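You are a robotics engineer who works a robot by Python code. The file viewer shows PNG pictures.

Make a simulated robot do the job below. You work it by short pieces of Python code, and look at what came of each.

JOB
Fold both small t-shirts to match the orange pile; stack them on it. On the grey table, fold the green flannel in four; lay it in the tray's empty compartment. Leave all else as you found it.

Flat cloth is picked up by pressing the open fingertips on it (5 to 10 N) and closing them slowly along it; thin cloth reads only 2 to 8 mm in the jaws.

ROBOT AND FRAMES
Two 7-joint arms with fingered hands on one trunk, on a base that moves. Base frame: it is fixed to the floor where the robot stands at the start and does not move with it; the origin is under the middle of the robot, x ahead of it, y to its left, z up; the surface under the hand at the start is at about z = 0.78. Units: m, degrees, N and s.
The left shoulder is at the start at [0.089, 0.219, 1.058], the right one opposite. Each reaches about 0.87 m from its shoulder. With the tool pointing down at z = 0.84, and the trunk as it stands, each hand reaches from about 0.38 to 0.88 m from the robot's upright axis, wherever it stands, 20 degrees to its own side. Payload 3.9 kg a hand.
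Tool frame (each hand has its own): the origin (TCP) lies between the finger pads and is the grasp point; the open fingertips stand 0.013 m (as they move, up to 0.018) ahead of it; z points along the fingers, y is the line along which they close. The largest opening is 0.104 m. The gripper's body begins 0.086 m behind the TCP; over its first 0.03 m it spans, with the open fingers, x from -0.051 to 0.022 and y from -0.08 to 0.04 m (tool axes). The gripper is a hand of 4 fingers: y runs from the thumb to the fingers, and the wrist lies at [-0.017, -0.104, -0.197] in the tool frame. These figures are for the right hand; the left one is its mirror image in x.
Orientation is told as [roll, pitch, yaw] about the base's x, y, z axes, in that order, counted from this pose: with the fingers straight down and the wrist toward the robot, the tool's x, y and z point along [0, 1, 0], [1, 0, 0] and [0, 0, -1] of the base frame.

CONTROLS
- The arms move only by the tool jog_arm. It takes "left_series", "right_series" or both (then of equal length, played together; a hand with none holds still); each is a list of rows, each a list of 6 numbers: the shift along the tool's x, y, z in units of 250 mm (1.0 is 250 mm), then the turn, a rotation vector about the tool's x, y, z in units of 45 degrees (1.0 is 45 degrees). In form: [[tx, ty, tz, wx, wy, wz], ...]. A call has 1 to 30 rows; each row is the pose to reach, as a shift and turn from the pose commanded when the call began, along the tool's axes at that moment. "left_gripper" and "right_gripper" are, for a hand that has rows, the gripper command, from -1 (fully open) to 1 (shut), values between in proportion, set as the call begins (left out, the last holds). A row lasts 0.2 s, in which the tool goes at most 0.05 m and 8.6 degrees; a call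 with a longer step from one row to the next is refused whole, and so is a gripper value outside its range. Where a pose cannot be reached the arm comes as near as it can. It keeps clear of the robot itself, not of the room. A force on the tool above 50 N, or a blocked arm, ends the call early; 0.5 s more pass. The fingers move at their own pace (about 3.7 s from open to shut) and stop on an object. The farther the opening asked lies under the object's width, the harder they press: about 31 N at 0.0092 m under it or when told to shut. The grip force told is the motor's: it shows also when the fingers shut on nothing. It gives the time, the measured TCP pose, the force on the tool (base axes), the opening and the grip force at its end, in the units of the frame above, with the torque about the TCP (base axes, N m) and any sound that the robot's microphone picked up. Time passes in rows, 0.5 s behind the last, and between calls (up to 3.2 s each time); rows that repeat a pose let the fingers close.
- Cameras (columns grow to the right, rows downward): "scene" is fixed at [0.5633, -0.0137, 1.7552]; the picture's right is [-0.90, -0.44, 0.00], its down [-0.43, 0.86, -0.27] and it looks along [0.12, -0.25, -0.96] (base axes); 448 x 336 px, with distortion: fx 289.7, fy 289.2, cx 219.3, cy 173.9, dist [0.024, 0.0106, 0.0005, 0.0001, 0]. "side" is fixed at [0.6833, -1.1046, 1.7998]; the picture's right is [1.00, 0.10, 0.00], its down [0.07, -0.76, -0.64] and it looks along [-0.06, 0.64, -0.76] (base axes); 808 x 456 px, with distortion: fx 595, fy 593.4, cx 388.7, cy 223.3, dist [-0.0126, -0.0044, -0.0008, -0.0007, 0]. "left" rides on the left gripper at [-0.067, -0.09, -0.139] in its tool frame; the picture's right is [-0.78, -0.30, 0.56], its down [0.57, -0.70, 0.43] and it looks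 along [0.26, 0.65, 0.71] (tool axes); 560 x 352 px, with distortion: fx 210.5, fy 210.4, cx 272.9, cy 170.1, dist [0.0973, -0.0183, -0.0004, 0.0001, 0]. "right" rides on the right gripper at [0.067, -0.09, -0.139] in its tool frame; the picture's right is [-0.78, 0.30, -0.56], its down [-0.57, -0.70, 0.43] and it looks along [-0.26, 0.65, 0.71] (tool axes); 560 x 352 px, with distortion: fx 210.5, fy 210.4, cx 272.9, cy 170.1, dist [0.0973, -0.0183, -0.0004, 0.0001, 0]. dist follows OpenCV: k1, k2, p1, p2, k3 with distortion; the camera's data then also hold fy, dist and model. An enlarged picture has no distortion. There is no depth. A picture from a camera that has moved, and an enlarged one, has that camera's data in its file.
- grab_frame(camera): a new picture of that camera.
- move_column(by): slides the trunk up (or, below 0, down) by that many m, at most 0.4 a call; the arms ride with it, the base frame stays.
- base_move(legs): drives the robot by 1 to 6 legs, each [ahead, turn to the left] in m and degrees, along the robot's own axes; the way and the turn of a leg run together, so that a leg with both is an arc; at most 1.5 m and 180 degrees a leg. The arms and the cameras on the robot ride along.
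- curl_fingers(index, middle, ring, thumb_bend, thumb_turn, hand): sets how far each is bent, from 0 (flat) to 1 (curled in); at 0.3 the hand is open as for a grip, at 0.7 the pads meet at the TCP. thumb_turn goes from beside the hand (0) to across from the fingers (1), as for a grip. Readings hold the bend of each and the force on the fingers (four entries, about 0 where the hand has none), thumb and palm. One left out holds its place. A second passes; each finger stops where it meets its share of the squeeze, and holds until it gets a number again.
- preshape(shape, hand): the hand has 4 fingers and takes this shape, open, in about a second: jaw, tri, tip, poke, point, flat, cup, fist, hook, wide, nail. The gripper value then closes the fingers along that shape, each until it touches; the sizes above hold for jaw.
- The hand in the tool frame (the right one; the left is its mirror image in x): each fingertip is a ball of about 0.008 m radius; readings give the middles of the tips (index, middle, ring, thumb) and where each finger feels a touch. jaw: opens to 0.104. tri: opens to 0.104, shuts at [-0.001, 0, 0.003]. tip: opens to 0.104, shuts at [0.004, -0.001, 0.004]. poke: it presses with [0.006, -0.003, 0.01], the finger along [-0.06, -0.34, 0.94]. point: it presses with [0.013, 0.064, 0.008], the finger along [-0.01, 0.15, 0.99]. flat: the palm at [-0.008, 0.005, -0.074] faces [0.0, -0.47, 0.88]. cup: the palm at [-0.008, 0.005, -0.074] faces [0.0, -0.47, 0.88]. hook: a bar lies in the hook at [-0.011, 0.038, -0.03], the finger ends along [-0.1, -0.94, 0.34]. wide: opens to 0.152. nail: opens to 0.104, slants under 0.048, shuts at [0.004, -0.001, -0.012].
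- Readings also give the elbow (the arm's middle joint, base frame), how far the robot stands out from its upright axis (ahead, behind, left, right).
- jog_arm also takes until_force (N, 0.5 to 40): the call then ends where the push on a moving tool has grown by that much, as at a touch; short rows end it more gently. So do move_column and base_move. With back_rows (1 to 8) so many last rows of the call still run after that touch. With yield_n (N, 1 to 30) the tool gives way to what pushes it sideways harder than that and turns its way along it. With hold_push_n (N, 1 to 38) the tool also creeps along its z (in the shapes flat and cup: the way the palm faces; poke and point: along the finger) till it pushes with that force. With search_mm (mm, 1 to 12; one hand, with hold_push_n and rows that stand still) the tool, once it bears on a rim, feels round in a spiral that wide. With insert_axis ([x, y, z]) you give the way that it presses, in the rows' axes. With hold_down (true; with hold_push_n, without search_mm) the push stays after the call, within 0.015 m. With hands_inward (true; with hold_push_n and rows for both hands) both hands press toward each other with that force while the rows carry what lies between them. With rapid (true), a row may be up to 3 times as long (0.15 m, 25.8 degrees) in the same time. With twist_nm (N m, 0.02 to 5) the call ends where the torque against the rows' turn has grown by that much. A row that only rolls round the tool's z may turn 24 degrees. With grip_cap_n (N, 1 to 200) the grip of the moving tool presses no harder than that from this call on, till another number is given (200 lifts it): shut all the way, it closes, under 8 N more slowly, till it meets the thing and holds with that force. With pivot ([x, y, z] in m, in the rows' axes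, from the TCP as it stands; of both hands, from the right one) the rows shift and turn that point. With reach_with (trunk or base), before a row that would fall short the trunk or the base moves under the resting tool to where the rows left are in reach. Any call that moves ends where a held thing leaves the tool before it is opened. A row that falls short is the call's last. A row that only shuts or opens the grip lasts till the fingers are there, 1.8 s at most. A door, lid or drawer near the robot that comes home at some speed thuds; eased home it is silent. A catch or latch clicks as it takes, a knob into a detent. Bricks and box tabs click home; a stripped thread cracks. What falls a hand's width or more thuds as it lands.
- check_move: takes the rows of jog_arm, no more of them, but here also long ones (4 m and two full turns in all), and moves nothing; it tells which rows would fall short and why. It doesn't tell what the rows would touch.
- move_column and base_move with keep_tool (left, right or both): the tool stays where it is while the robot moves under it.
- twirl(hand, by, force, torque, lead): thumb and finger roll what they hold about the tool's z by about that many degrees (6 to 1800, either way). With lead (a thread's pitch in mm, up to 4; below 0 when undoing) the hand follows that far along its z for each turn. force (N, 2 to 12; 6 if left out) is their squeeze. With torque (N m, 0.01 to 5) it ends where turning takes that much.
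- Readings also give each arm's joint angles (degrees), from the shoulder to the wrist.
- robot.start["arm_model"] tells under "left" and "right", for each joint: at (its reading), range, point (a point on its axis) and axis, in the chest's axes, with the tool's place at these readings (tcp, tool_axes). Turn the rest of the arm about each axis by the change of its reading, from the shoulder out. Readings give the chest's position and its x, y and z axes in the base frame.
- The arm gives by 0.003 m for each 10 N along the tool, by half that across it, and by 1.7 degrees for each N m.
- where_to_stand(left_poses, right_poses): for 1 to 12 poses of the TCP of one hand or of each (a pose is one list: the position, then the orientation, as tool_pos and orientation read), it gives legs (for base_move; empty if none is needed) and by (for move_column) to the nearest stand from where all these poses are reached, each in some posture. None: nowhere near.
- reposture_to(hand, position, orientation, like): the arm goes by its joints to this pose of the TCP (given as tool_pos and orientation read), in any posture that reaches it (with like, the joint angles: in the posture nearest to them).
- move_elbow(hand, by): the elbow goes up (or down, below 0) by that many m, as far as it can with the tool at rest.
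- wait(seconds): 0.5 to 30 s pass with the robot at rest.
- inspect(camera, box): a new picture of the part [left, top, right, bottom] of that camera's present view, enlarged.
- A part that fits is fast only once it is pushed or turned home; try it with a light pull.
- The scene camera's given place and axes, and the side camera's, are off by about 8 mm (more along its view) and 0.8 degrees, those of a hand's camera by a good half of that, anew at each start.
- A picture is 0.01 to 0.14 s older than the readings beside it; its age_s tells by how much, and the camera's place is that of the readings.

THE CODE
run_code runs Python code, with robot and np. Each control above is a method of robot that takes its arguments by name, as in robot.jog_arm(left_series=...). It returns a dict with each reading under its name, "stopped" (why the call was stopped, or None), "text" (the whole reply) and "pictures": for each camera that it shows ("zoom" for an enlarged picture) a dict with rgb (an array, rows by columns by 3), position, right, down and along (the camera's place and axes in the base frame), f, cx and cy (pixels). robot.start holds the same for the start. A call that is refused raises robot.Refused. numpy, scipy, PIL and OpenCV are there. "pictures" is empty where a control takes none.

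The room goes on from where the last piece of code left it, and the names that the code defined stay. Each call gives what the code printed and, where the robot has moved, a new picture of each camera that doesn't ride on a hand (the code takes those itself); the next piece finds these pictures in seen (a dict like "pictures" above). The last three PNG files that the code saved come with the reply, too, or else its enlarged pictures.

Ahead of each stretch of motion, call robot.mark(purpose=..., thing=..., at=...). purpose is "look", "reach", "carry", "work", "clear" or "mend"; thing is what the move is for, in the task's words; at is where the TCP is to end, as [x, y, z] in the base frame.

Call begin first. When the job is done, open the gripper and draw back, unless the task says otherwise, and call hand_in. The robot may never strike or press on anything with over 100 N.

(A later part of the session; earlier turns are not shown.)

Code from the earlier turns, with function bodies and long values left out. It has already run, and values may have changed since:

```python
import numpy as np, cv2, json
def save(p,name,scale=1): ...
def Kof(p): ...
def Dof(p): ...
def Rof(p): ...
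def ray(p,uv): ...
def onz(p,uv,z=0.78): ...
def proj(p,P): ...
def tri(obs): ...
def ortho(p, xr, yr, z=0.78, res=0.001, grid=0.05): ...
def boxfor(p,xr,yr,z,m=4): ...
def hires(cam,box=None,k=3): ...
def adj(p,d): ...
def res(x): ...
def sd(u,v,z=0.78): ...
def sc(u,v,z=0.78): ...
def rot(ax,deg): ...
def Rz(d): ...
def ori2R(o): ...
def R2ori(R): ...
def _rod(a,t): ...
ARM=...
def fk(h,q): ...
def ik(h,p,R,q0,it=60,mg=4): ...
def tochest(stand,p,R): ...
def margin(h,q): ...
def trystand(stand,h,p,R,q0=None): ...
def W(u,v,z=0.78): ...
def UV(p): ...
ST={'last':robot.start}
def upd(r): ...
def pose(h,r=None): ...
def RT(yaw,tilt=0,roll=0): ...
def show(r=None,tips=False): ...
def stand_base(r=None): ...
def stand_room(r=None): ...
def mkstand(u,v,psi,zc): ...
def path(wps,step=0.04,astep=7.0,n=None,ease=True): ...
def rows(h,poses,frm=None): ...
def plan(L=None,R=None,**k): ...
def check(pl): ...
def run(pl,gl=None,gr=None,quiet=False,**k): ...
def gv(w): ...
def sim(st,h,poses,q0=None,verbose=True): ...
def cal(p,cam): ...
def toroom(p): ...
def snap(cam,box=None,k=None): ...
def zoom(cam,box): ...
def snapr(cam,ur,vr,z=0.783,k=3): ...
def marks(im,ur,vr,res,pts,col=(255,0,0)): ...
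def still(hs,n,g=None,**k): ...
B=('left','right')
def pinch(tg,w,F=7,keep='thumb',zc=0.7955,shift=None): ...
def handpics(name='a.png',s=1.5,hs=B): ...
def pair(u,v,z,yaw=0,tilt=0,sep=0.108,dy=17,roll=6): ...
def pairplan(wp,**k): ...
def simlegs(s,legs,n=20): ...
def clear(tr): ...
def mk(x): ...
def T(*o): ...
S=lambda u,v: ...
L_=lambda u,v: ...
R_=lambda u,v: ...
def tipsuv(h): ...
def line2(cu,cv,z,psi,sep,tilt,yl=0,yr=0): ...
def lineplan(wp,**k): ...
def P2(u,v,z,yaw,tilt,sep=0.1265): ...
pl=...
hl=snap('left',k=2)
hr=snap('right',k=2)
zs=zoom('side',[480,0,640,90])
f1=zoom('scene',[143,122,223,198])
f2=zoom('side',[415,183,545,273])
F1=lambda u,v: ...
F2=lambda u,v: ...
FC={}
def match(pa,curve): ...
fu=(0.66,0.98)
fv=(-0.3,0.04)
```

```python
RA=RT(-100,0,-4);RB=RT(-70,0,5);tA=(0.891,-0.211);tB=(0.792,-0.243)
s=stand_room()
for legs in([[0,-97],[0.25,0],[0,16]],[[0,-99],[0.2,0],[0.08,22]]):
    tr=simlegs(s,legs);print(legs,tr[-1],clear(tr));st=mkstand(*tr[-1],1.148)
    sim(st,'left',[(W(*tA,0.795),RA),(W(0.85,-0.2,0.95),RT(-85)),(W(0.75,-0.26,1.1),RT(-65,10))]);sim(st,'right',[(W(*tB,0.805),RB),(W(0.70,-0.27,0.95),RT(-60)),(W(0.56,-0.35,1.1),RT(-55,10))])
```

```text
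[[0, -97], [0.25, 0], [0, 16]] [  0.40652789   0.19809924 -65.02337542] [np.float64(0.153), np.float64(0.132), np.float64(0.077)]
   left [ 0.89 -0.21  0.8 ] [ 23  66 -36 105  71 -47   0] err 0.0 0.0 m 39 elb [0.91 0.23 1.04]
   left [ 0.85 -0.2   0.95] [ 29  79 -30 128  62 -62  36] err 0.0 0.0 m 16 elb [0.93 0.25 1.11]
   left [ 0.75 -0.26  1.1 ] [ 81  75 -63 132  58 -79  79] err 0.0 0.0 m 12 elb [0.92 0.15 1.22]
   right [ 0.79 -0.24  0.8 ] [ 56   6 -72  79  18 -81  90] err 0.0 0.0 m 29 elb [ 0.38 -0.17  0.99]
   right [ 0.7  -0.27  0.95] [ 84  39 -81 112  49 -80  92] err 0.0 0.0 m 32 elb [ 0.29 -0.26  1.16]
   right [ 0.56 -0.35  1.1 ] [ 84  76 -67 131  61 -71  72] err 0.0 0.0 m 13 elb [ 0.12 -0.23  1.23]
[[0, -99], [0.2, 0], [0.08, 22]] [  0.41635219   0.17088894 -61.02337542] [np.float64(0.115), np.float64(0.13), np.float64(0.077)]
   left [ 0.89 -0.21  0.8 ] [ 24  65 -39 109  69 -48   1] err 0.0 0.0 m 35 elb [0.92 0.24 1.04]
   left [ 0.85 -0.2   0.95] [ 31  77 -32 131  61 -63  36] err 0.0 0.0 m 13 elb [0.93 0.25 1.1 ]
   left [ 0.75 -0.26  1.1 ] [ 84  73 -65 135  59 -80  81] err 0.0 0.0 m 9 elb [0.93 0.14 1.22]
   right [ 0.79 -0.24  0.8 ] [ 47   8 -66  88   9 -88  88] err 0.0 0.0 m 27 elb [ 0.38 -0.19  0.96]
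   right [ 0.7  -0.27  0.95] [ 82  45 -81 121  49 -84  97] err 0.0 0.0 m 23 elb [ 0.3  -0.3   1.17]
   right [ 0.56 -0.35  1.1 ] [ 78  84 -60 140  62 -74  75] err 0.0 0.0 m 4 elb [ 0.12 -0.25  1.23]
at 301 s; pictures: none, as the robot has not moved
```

```python
robot.mark(purpose='reach',thing='green flannel',at=W(*tA,0.797).tolist())
r=upd(robot.base_move(legs=[[0,-97],[0.25,0],[0,16]]));show(r)
pl=plan(L=[(W(0.86,-0.2,0.92),RT(-96,0,-4)),(W(*tA,0.85),RA)],R=[(W(0.70,-0.26,0.925),RT(-64,0,5)),(W(*tB,0.855),RB)],step=0.03)
check(pl);r=run(pl,gl=gv(0.04),gr=gv(0.044))
zl=snap('left',[150,60,460,352],2.5);zr=snap('right',[100,60,410,352],2.5)
def dots(p,pts,col=(255,0,0)):
    im=p['rgb'].copy()
    for q in proj(p,pts):
        if np.isfinite(q).all():cv2.drawMarker(im,(int(q[0]),int(q[1])),col,cv2.MARKER_CROSS,16,2)
    return im
def down(h,z):return [np.r_[t[:2],z] for t in tipsuv(h)]
save(np.hstack([dots(zl,down('left',0.785)),dots(zr,down('right',0.795))]),'a.png')
save(zoom('side',[415,170,545,280]),'b.png',1.3)
```

```text
t 308.7 stopped: None
  left uvz [ 0.7447 -0.2134  0.9852] ori [ -3.9  -4.5 -89.2] F [-0.1, 0.4, -0.1] w 0.0299 g 0.0 q [26, 73, -24, 138, 57, -68, 44]
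  right uvz [ 0.5123 -0.2723  0.9852] ori [  3.8  -4.7 -61.7] F [-0.6, -0.5, 0.0] w 0.0299 g 0.0 q [22, 14, -30, 136, 4, -110, 38]
  stand [  0.398   0.197 -67.629   1.148]
every row is in reach
left fingertips at the last pose, as now bent (base frame): [[0.838, -0.35, 0.847], [0.857, -0.356, 0.846], [0.876, -0.362, 0.848], [0.86, -0.31, 0.847]]
right fingertips at the last pose, as now bent (base frame): [[0.764, -0.369, 0.852], [0.745, -0.374, 0.851], [0.725, -0.378, 0.853], [0.746, -0.327, 0.852]]
t 312.4 stopped: None
  left uvz [ 0.8901 -0.2117  0.8508] ori [  -4.    -0.2 -100. ] F [-0.2, 0.3, -0.1] w 0.0403 g 0.1 q [18, 71, -24, 110, 76, -53, 0]
  right uvz [ 0.7918 -0.2438  0.8548] ori [  4.8   0.  -70.1] F [-0.5, -0.4, -0.3] w 0.0444 g 0.0 q [59, 1, -66, 78, 18, -86, 85]
  stand [  0.398   0.197 -67.593   1.148]
at 312 s; pictures: scene, side, a.png, b.png
```

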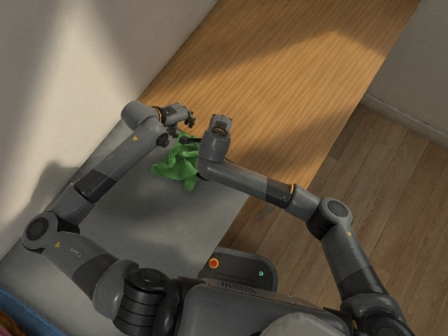

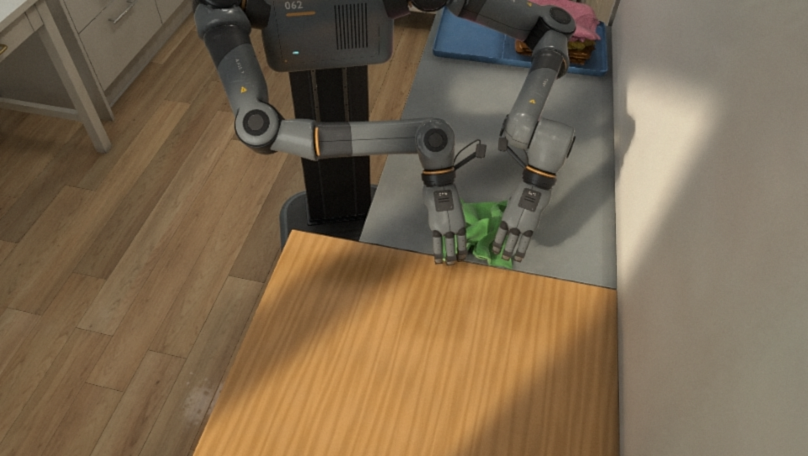

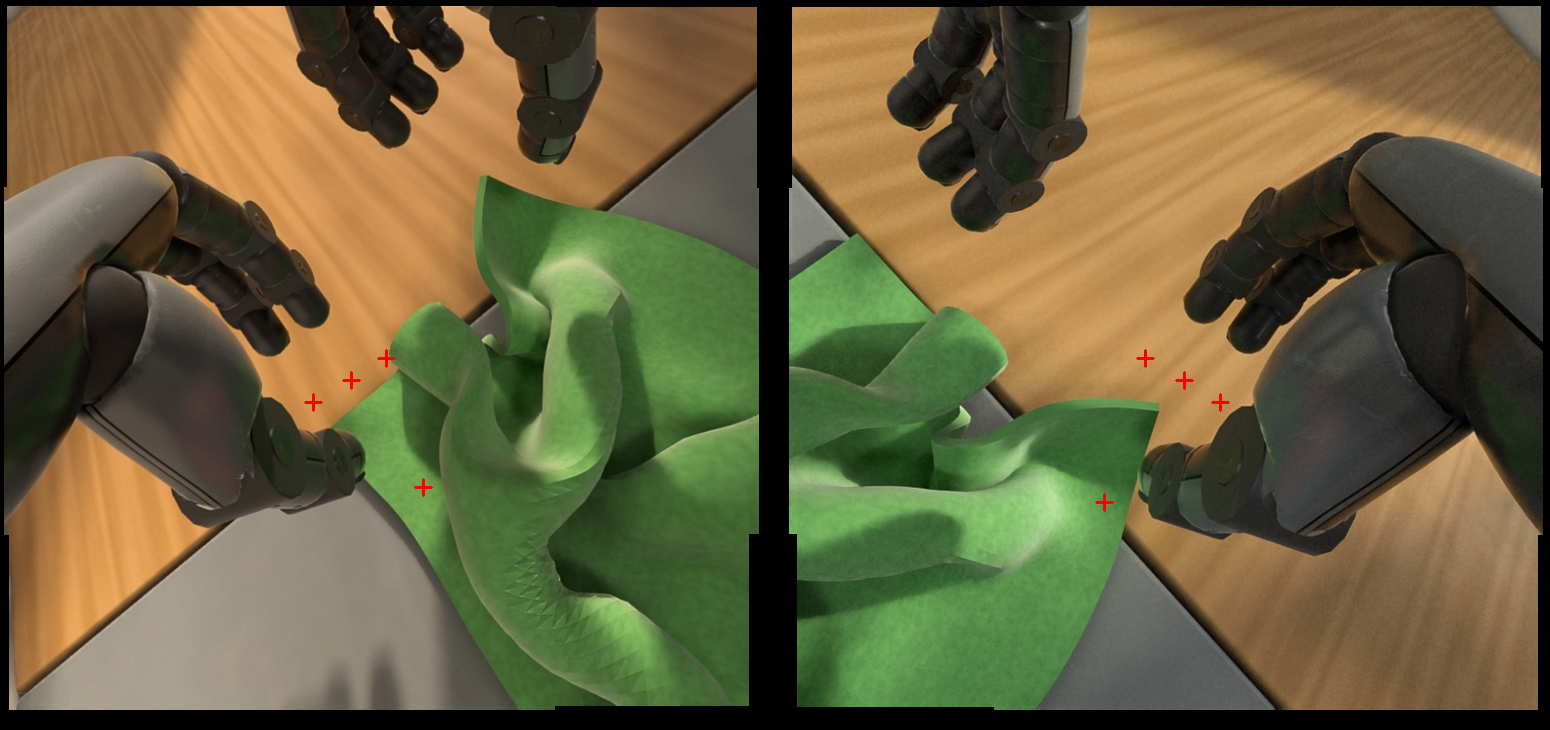

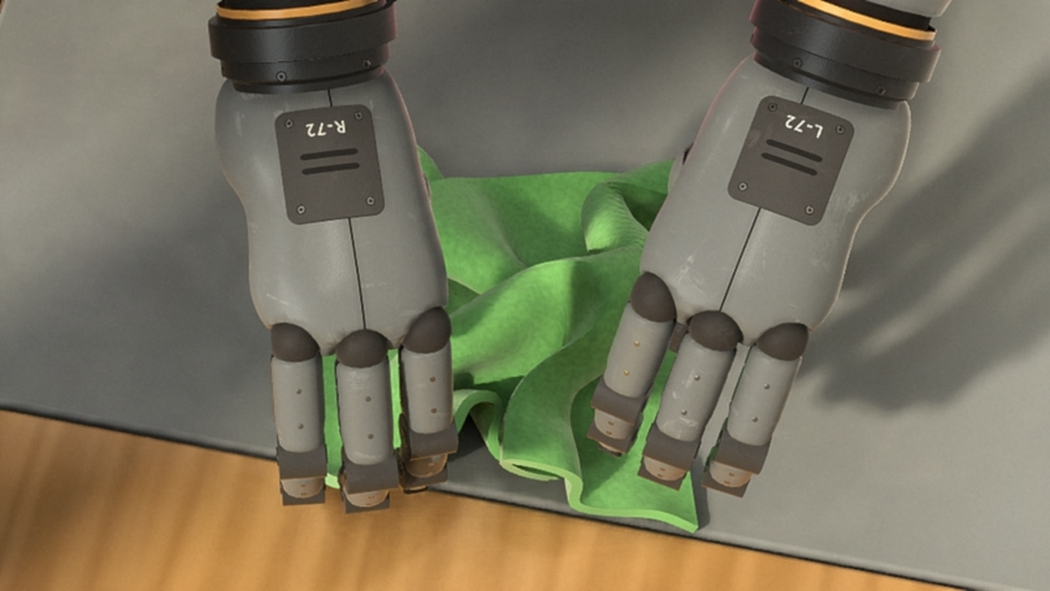

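```python
tA=(0.896,-0.212);tB=(0.797,-0.243)
pl=plan(L=[(W(*tA,0.81),RA)],R=[(W(*tB,0.812),RB)],n=4);r=run(pl,quiet=True)
r=pinch({'left':(*tA,RA),'right':(*tB,RB)},0.042,F=6,keep=None,zc=0.798);show(r,True)
save(np.hstack([snap('left')['rgb'],snap('right')['rgb']]),'a.png',1.5)
save(zoom('side',[415,190,545,290]),'b.png',1.3)
```

```text
t 315.1 stopped: None
  left uvz [ 0.8953 -0.2121  0.7947] ori [ -3.7  -0.1 -99.9] F [0.8, 0.3, 7.3] w 0.0396 g 0.0 q [17, 66, -28, 105, 72, -49, -4]
  right uvz [ 0.7971 -0.2416  0.7942] ori [  5.1   0.2 -69.9] F [-0.3, -0.7, 7.8] w 0.0447 g 0.0 q [56, -2, -70, 70, 15, -78, 87]
  stand [  0.397   0.198 -67.582   1.148]
t 319.9 stopped: None
  left uvz [ 0.8948 -0.2121  0.7951] ori [ -3.8  -0.3 -99.9] F [0.5, 1.0, 6.0] w 0.0 g 14.9 q [16, 66, -28, 105, 72, -49, -4]
  right uvz [ 0.7975 -0.2409  0.7942] ori [  5.1   0.  -69.8] F [-0.6, 0.9, 6.1] w 0.0 g 14.6 q [56, -2, -70, 70, 15, -78, 87]
  stand [  0.397   0.198 -67.593   1.148]
t 319.9 stopped: None
  left uvz [ 0.8948 -0.2121  0.7951] ori [ -3.8  -0.3 -99.9] F [0.5, 1.0, 6.0] w 0.0 g 14.9 q [16, 66, -28, 105, 72, -49, -4]
     tips [[-0.0072, 0.001, 0.003], [0.0106, 0.0038, 0.0048], [0.0291, 0.0006, -0.0004], [-0.0005, -0.0157, 0.0027]] [0.0, 0.1, 0.1, 0.1, 0.1, 0.0]
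  right uvz [ 0.7975 -0.2409  0.7942] ori [  5.1   0.  -69.8] F [-0.6, 0.9, 6.1] w 0.0 g 14.6 q [56, -2, -70, 70, 15, -78, 87]
     tips [[0.0068, 0.0001, 0.0031], [-0.0107, -0.0007, 0.0038], [-0.0291, -0.0001, 0.0], [-0.001, -0.0154, 0.0026]] [0.1, 0.1, 0.0, 0.0, 0.2, 0.0]
  stand [  0.397   0.198 -67.593   1.148]
at 320 s; pictures: scene, side, a.png, b.png
```

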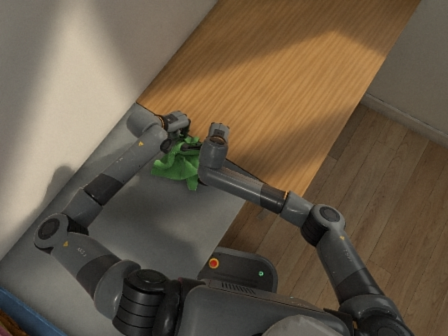

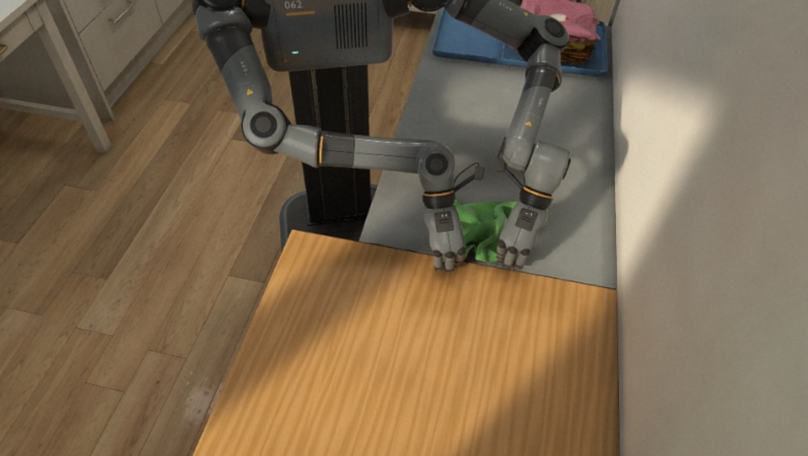

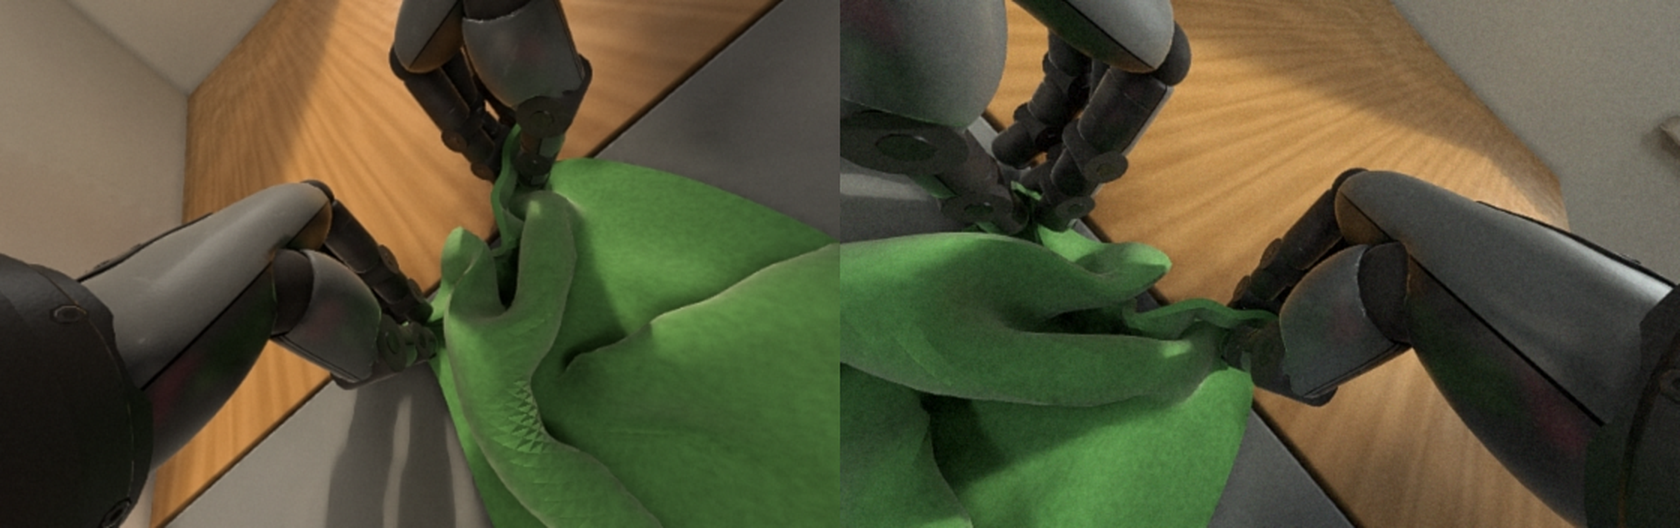

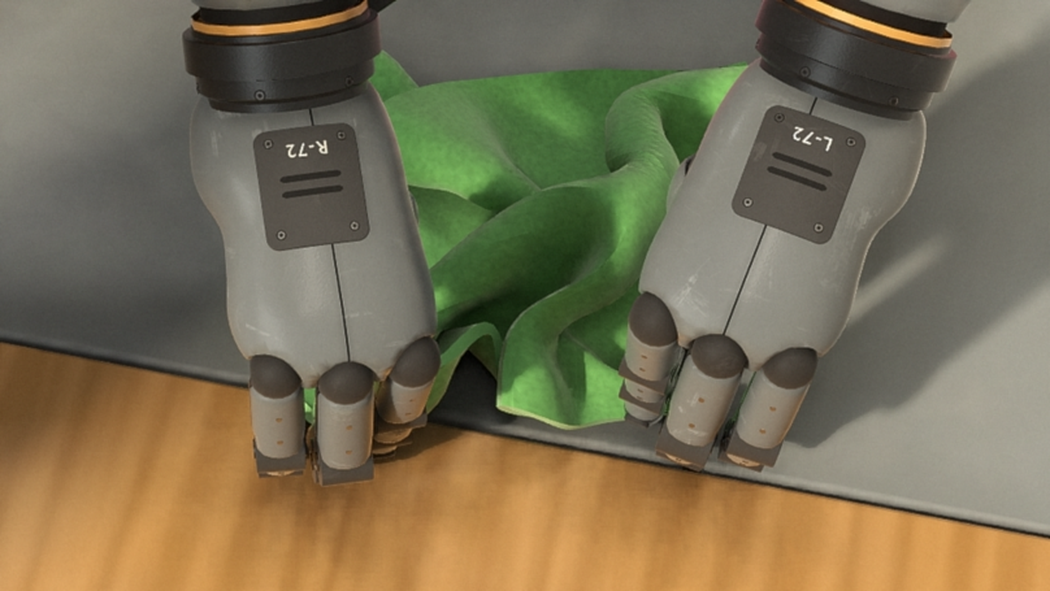

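```python
show(tips=True)
print(stand_room())
handpics()
```

```text
t 319.9 stopped: None
  left uvz [ 0.8948 -0.2121  0.7951] ori [ -3.8  -0.3 -99.9] F [0.5, 1.0, 6.0] w 0.0 g 14.9 q [16, 66, -28, 105, 72, -49, -4]
     tips [[-0.0072, 0.001, 0.003], [0.0106, 0.0038, 0.0048], [0.0291, 0.0006, -0.0004], [-0.0005, -0.0157, 0.0027]] [0.0, 0.1, 0.1, 0.1, 0.1, 0.0]
  right uvz [ 0.7975 -0.2409  0.7942] ori [  5.1   0.  -69.8] F [-0.6, 0.9, 6.1] w 0.0 g 14.6 q [56, -2, -70, 70, 15, -78, 87]
     tips [[0.0068, 0.0001, 0.0031], [-0.0107, -0.0007, 0.0038], [-0.0291, -0.0001, 0.0], [-0.001, -0.0154, 0.0026]] [0.1, 0.1, 0.0, 0.0, 0.2, 0.0]
  stand [  0.397   0.198 -67.593   1.148]
[  0.39682149   0.19822218 -67.59266018   1.1481    ]
at 320 s; pictures: a.png
```

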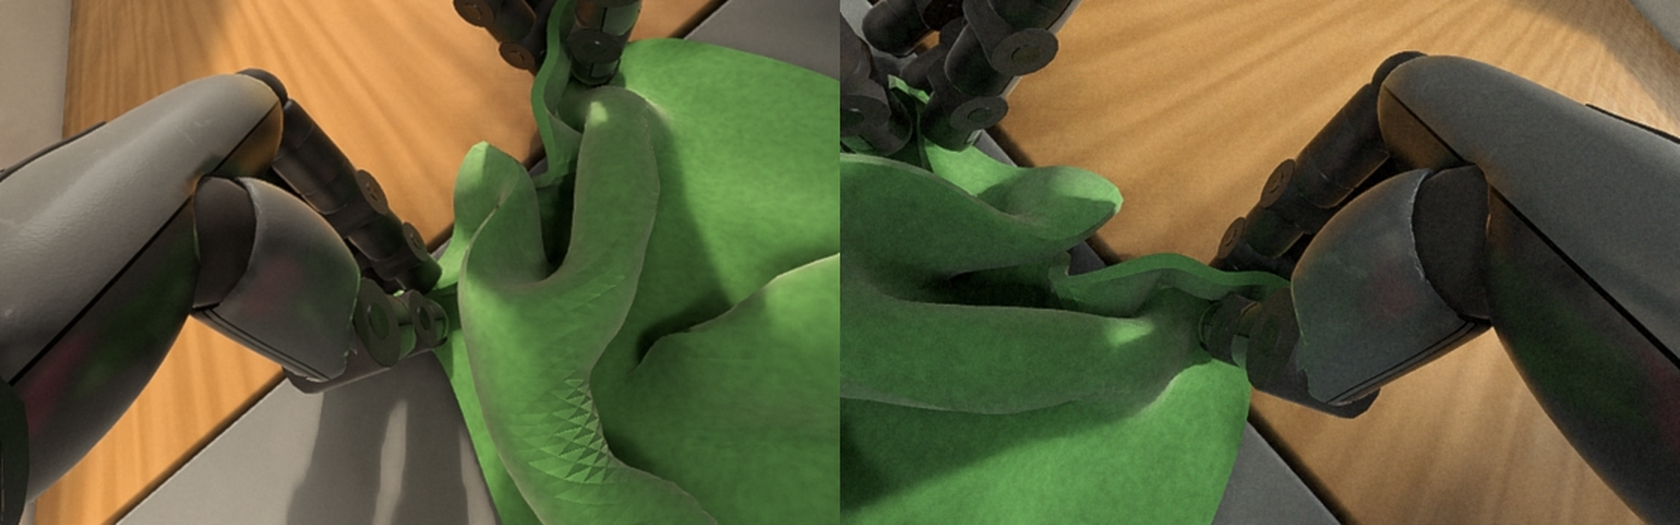

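```python
p=snap('scene');save(p['rgb'],'a.png',2.5)
p=snap('side');save(p['rgb'],'b.png',1.8)
p=snapr('side',(0.6,1.1),(-0.4,0.1));save(p['rgb'],'c.png',1)
```

```text
at 320 s; pictures: a.png, b.png, c.png
```

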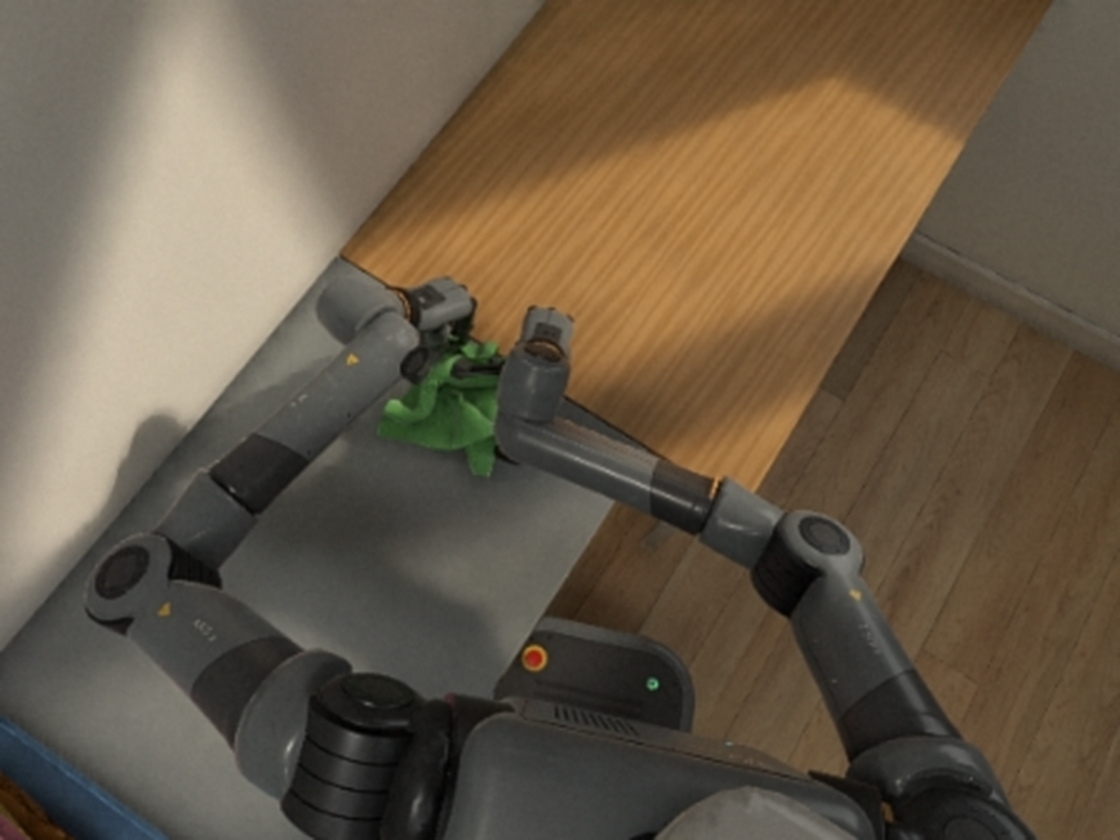

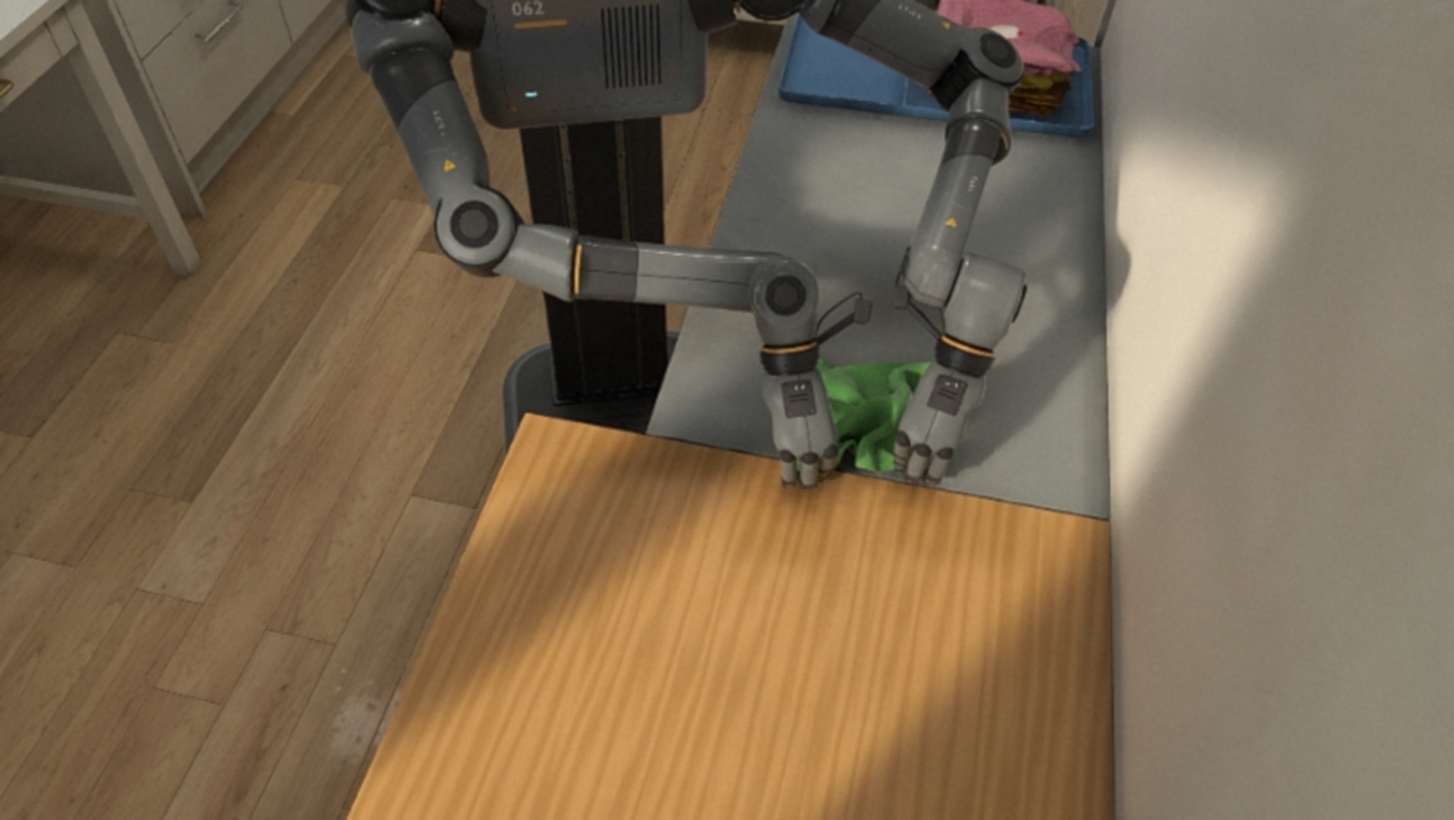

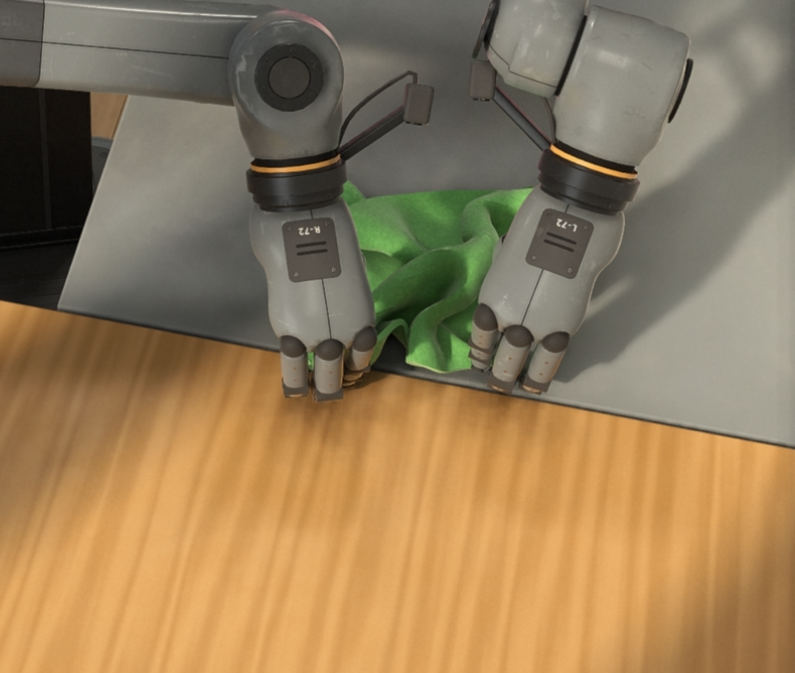

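```python
pl=plan(L=[(W(0.893,-0.21,0.83),RT(-98,0,-3)),(W(0.855,-0.2,0.95),RT(-85))],R=[(W(0.79,-0.243,0.83),RT(-69,0,4)),(W(0.705,-0.27,0.95),RT(-60))])
print(len(pl['left']));check(pl)
robot.mark(purpose='work',thing='green flannel',at=W(0.855,-0.2,0.95).tolist())
r=run(pl,quiet=True);show(r,True)
handpics()
p=snapr('side',(0.55,1.0),(-0.4,0.1),z=0.87);save(p['rgb'],'c.png',1)
```

```text
7
every row is in reach
left fingertips at the last pose, as now bent (base frame): [[0.813, -0.316, 0.943], [0.831, -0.319, 0.942], [0.849, -0.318, 0.946], [0.821, -0.299, 0.943]]
right fingertips at the last pose, as now bent (base frame): [[0.667, -0.363, 0.943], [0.65, -0.369, 0.943], [0.634, -0.376, 0.946], [0.655, -0.352, 0.944]]
t 321.8 stopped: None
  left uvz [ 0.8559 -0.1997  0.9467] ori [  0.2  -0.1 -85.3] F [-0.3, 0.7, -0.2] w 0.0 g 15.5 q [17, 78, -18, 128, 62, -64, 31]
     tips [[-0.0072, 0.001, 0.003], [0.0109, 0.0033, 0.0044], [0.0291, 0.0006, -0.0004], [-0.0005, -0.0157, 0.0027]] [0.1, 0.1, 0.0, 0.1, 0.0, 0.0]
  right uvz [ 0.7046 -0.2714  0.9465] ori [  0.   -0.4 -60.1] F [-0.3, -0.6, -0.2] w 0.0 g 15.0 q [60, 18, -59, 103, 28, -95, 71]
     tips [[0.0068, 0.0001, 0.0031], [-0.011, -0.0001, 0.0022], [-0.0291, -0.0001, 0.0], [-0.001, -0.0154, 0.0026]] [0.0, 0.0, 0.0, 0.1, 0.1, 0.0]
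  stand [  0.398   0.197 -67.593   1.148]
at 323 s; pictures: scene, side, a.png, c.png
```

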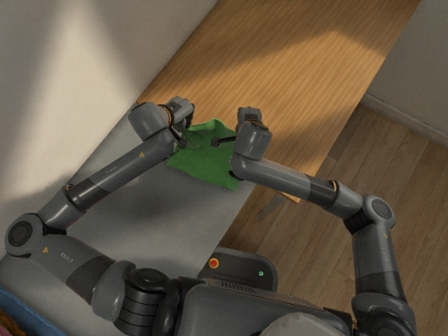

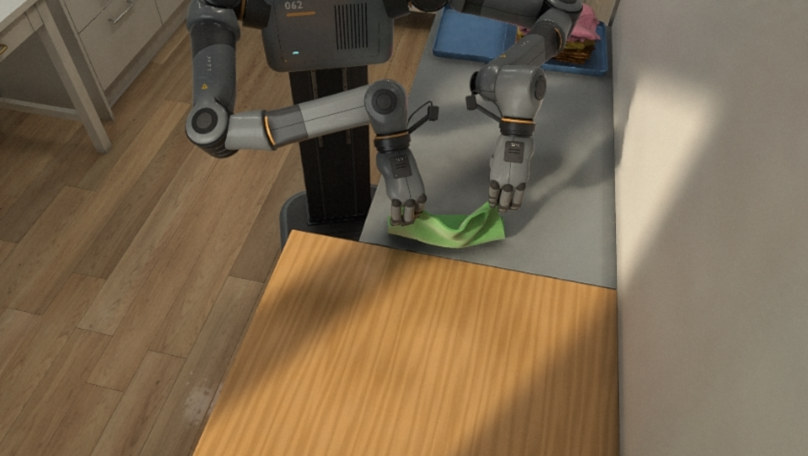

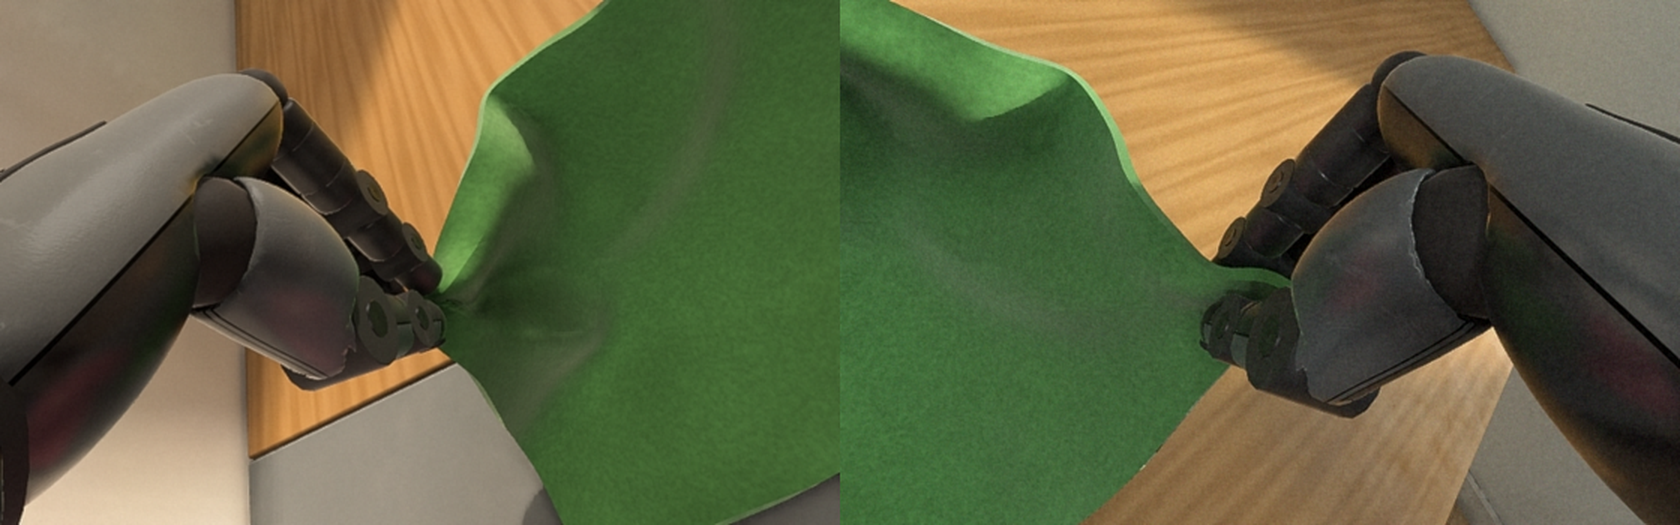

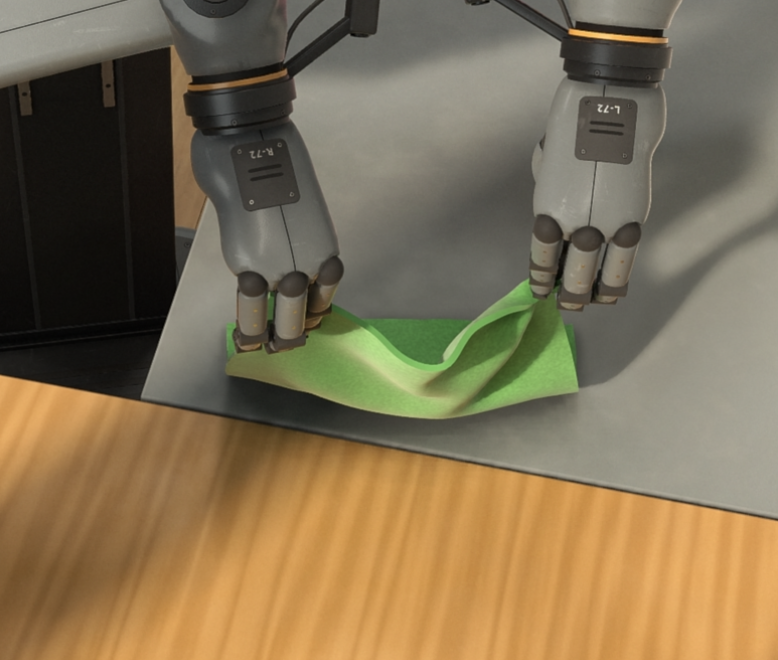

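```python
ps=snapr('scene',(0.55,1.0),(-0.35,0.1),z=0.85);save(ps['rgb'],'a.png',1)
pL=snap('left');pR=snap('right');save(np.hstack([pL['rgb'],pR['rgb']]),'b.png',1.6)
pt=snapr('side',(0.55,1.13),(0.45,0.8),k=4);save(pt['rgb'],'c.png',1)
```

```text
at 323 s; pictures: a.png, b.png, c.png
```

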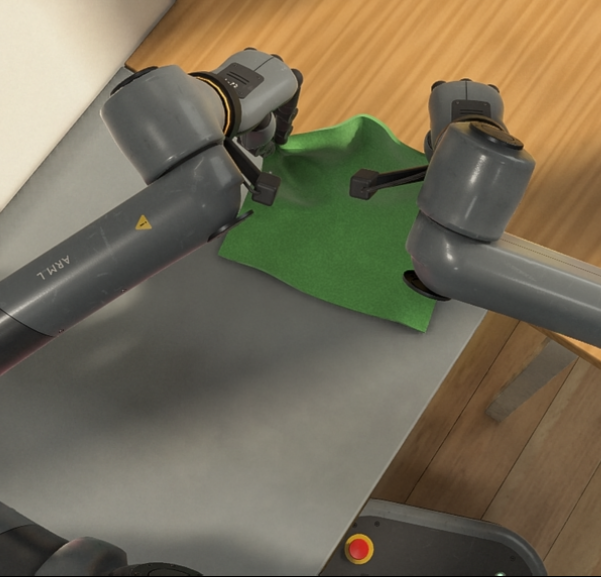

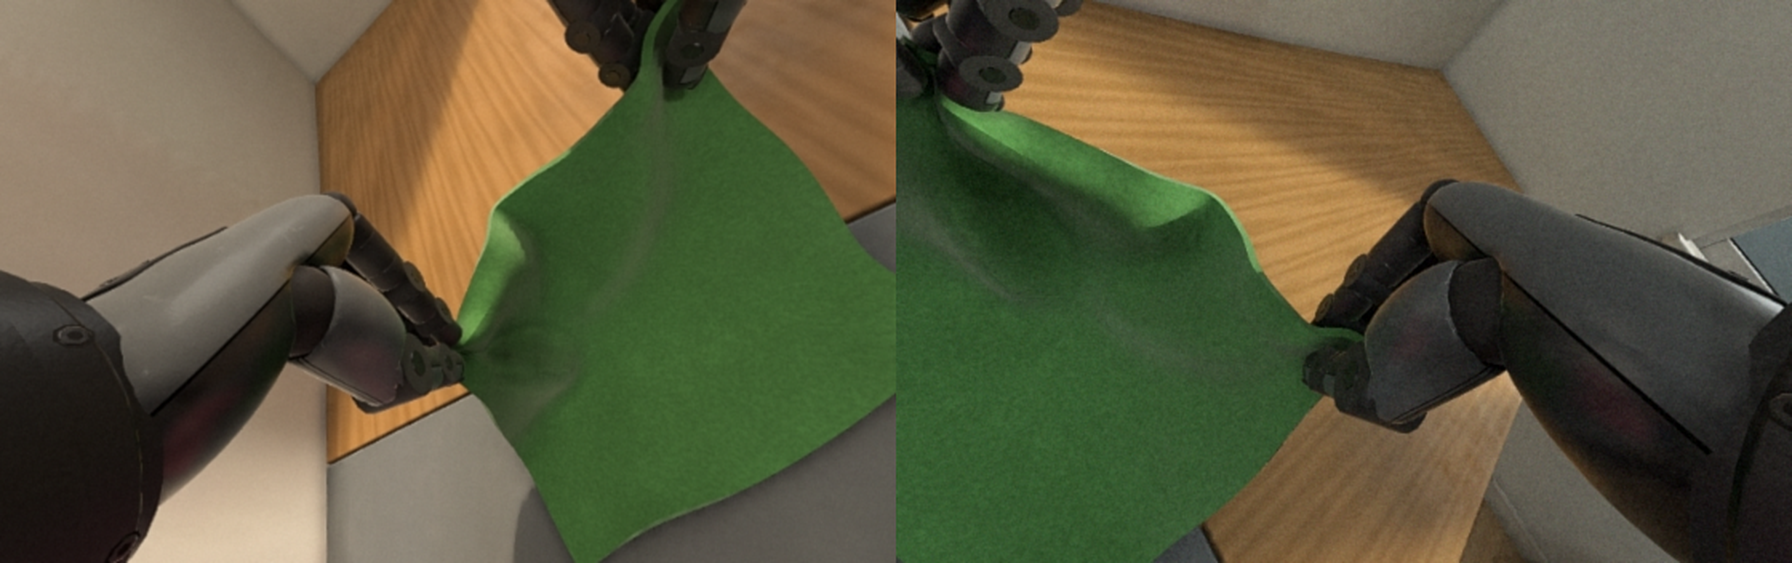

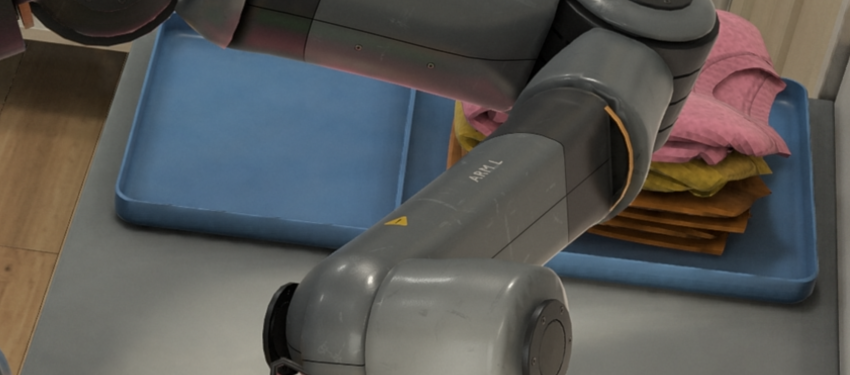

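```python
a=onz(ps,(218,254),0.783);b=onz(ps,(426,333),0.783);print(a,b,np.linalg.norm(a-b))
print('tray',[np.round(onz(pt,q,0.802),3) for q in [(117,195),(398,226),(413,92),(160,20),(815,272),(806,85)]])
# sag point of the held edge from both hand cameras
print(T((pL,(495/1.6,208/1.6)),(pR,((1212-896)/1.6,195/1.6))))
print(T((pL,(568/1.6,152/1.6)),(pR,((1260-896)/1.6,272/1.6))))
print([np.round(t,3) for t in tipsuv('left')],[np.round(t,3) for t in tipsuv('right')])
```

```text
[ 0.88447545 -0.09115601  0.783     ] [ 0.63015661 -0.14699487  0.783     ] 0.2603767419549666
tray [array([0.615, 0.496, 0.802]), array([0.818, 0.506, 0.802]), array([0.811, 0.686, 0.802]), array([0.604, 0.743, 0.802]), array([1.11 , 0.519, 0.802]), array([1.104, 0.768, 0.802])]
(array([ 0.801, -0.257,  0.943]), array([0.0024, 0.0024]))
(array([ 0.754, -0.255,  0.948]), array([0.0031, 0.0031]))
[array([ 0.849, -0.201,  0.944]), array([ 0.867, -0.202,  0.942]), array([ 0.885, -0.198,  0.947]), array([ 0.854, -0.184,  0.944])] [array([ 0.711, -0.268,  0.943]), array([ 0.695, -0.277,  0.944]), array([ 0.679, -0.286,  0.946]), array([ 0.696, -0.259,  0.944])]
at 323 s; pictures: none, as the robot has not moved
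```

```python
print({h:ARM[h].get('range') for h in B})
import time
def seqA(vc,uc=0.68):
    wp=[(uc-0.02,vc,1.08,0,0.215,10),(uc+0.15,vc,0.92,0,0.215,10),(uc+0.07,vc,0.88,0,0.215,25),(uc+0.01,vc,0.812,0,0.215,30),(uc-0.03,vc,0.815,0,0.215,10)]
    ps=[line2(*w) for w in wp];return [p[0] for p in ps],[p[1] for p in ps]
def evals(st,h,poses,q):
    worst=0;m=999;out=[]
    for p,R in poses:
        q,ep,er,pts=trystand(st,h,p,R,q);worst=max(worst,ep+er/500);m=min(m,margin(h,q));out.append(round(margin(h,q)))
    return worst,m,out
def seqL(vc,uc=0.68):
    u=uc+0.065
    return [(W(u-0.05,vc,0.92),RT(-45)),(W(u,vc-0.12,0.8),RT(-90)),(W(u,vc,0.92),RT(-90,10)),(W(u,vc+0.12,0.825),RT(-90,30)),(W(u,vc+0.16,0.83),RT(-90,10)),(W(u,vc,0.8),RT(-90)),(W(0.72,0.5,0.98),RT(-90,10)),(W(0.71,0.70,0.94),RT(-90,10)),(W(0.71,0.58,0.815),RT(-90,30))]
def seqR(vc,uc=0.68):
    u=uc+0.065
    return [(W(u-0.05,vc,0.92),RT(45)),(W(u,vc+0.12,0.8),RT(90)),(W(u,vc,0.92),RT(90,10)),(W(u,vc-0.12,0.825),RT(90,30)),(W(u,vc-0.16,0.83),RT(90,10)),(W(u,vc,0.8),RT(90)),(W(0.72,0.5,0.98),RT(90,10)),(W(0.71,0.58,0.94),RT(90,10)),(W(0.71,0.70,0.815),RT(90,30))]
t0=time.time()
qL=np.array(ST['last']['left_joint angles']);qR=np.array(ST['last']['right_joint angles'])
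for su,sv,psi in [(0.2,0.35,-20),(0.2,0.45,-20),(0.2,0.35,-5),(0.2,0.45,-5),(0.2,0.35,10),(0.2,0.3,0)]:
  for vc in (0.3,):
    st=mkstand(su,sv,psi,1.148);l,r_=seqA(vc)
    print(su,sv,psi,vc,'L',evals(st,'left',l+seqL(vc),qL),'\n      R',evals(st,'right',r_+seqR(vc),qR))
print(time.time()-t0)
```

```text
{'left': None, 'right': None}
0.2 0.35 -20 0.3 L (np.float64(0.3113787693001238), np.float64(4.0), [4, 5, 4, 4, 4, 4, 4, 4, 4, 4, 4, 28, 24, 49]) 
      R (np.float64(0.34640779266078836), np.float64(4.0), [6, 48, 31, 31, 21, 30, 22, 43, 30, 35, 38, 25, 12, 4])
0.2 0.45 -20 0.3 L (np.float64(0.11371626373410706), np.float64(4.0), [4, 24, 19, 27, 19, 18, 49, 32, 36, 29, 43, 18, 29, 35]) 
      R (np.float64(0.05402123546273067), np.float64(4.0), [6, 47, 29, 30, 18, 27, 36, 37, 19, 27, 43, 38, 29, 4])
0.2 0.35 -5 0.3 L (np.float64(0.11217812386868277), np.float64(4.0), [4, 28, 19, 24, 16, 17, 44, 39, 44, 41, 48, 31, 25, 30]) 
      R (np.float64(0.08754584073367166), np.float64(4.0), [4, 33, 19, 22, 12, 17, 45, 45, 33, 38, 50, 45, 34, 4])
0.2 0.45 -5 0.3 L (np.float64(5.03121161417898e-16), np.float64(4.042530458341986), [4, 38, 27, 36, 28, 30, 26, 48, 48, 41, 47, 28, 33, 39]) 
      R (np.float64(0.07385173001236395), np.float64(4.0), [4, 32, 19, 22, 9, 14, 53, 40, 24, 31, 46, 41, 47, 26])
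0.2 0.35 10 0.3 L (np.float64(5.503573858268194e-16), np.float64(4.019648359428487), [4, 43, 30, 32, 24, 30, 21, 48, 42, 44, 40, 37, 25, 29]) 
      R (np.float64(0.5836333147024764), np.float64(4.0), [4, 4, 4, 4, 4, 6, 4, 4, 4, 4, 4, 4, 4, 4])
0.2 0.3 0 0.3 L (np.float64(0.10677637217791974), np.float64(4.0), [4, 30, 18, 22, 13, 17, 45, 41, 39, 42, 49, 34, 21, 25]) 
      R (np.float64(0.12937288666689942), np.float64(4.0), [4, 30, 18, 22, 13, 17, 45, 41, 39, 42, 49, 45, 33, 4])
8.682699203491211
at 323 s; pictures: none, as the robot has not moved
```

```python
p=snap('side');print('desk leg',onz(p,(103,152),0.0),'cab',onz(p,(112,120),0.0),onz(p,(160,50),0.0))
s=stand_room()
legs=[[-0.05,24],[-0.205,36]];tr=simlegs(s,legs);print(tr[-1],clear(tr))
def rel(s,f,l):
    h=np.radians(s[2]);return s[0]+f*np.cos(h)-l*np.sin(h),s[1]+f*np.sin(h)+l*np.cos(h)
c=rel(s,0.53,0.07);print(c,rel(tr[-1],0.53,0.07))
for tl in (15,30):
    pl=lineplan([(c[0],c[1],1.06,s[2]+6,0.205,tl)]);print(len(pl['left']))
    q={h:sim(stand_base(),h,pl[h][3::3]+pl[h][-1:]) for h in B}
st=mkstand(*tr[-1],1.148);l,r_=seqA(0.3)
print(evals(st,'left',l[1:]+seqL(0.3),q['left']),evals(st,'right',r_[1:],q['right']))
```

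```text
desk leg [-8.24674009e-01  5.88383739e-01 -2.22044605e-16] cab [-0.89888132  0.79350781  0.        ] [-0.9485167   1.36376187  0.        ]
[ 0.18780478  0.32489251 -7.59266018] [np.float64(0.16), np.float64(0.158), np.float64(0.274)]
(np.float64(0.6644658888660762), np.float64(-0.2664676725992668)) (np.float64(0.722407045718617), np.float64(0.3242501909083142))
7
   left [ 0.8  -0.21  1.01] [ 29  80 -26 140  47 -73  62] err 0.0 0.0 m 4 elb [0.92 0.23 1.12]
   left [ 0.75 -0.22  1.06] [ 47  77 -39 140  41 -87  80] err 0.033 4.5 m 4 elb [0.92 0.18 1.14]
   left [ 0.75 -0.22  1.06] [ 47  78 -40 140  41 -87  80] err 0.034 4.6 m 4 elb [0.92 0.18 1.14]
   right [ 0.63 -0.3   1.01] [ 82  50 -76 125  44 -82  90] err 0.0 0.0 m 19 elb [ 0.2  -0.26  1.18]
   right [ 0.57 -0.32  1.06] [ 83  64 -74 134  43 -80  89] err 0.0 0.0 m 10 elb [ 0.14 -0.24  1.21]
   right [ 0.57 -0.32  1.06] [ 84  64 -74 134  43 -79  89] err 0.0 0.0 m 10 elb [ 0.14 -0.24  1.21]
8
   left [ 0.81 -0.21  1.  ] [ 16  76 -19 140  36 -69  58] err 0.008 1.0 m 4 elb [0.91 0.25 1.08]
   left [ 0.76 -0.22  1.05] [ 19  39 -24 140  -1 -93  49] err 0.028 4.0 m 4 elb [0.83 0.17 0.94]
   left [ 0.75 -0.22  1.06] [ 15   6 -21 140 -22 -92  22] err 0.001 0.1 m 4 elb [0.68 0.12 0.88]
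   right [ 0.64 -0.29  1.  ] [ 73  45 -73 125  30 -87  89] err 0.0 0.0 m 19 elb [ 0.21 -0.26  1.13]
   right [ 0.58 -0.31  1.05] [ 62  55 -64 136  14 -87  85] err 0.0 0.0 m 8 elb [ 0.15 -0.24  1.1 ]
   right [ 0.57 -0.32  1.06] [ 53  50 -56 136   9 -89  77] err 0.0 0.0 m 8 elb [ 0.15 -0.23  1.06]
(np.float64(4.508062278578182e-16), np.float64(12.991779876943895), [29, 20, 22, 13, 15, 51, 38, 41, 43, 46, 33, 22, 27]) (np.float64(2.7569907970511032e-16), np.float64(17.129524696604136), [39, 25, 27, 17])
at 323 s; pictures: none, as the robot has not moved
```

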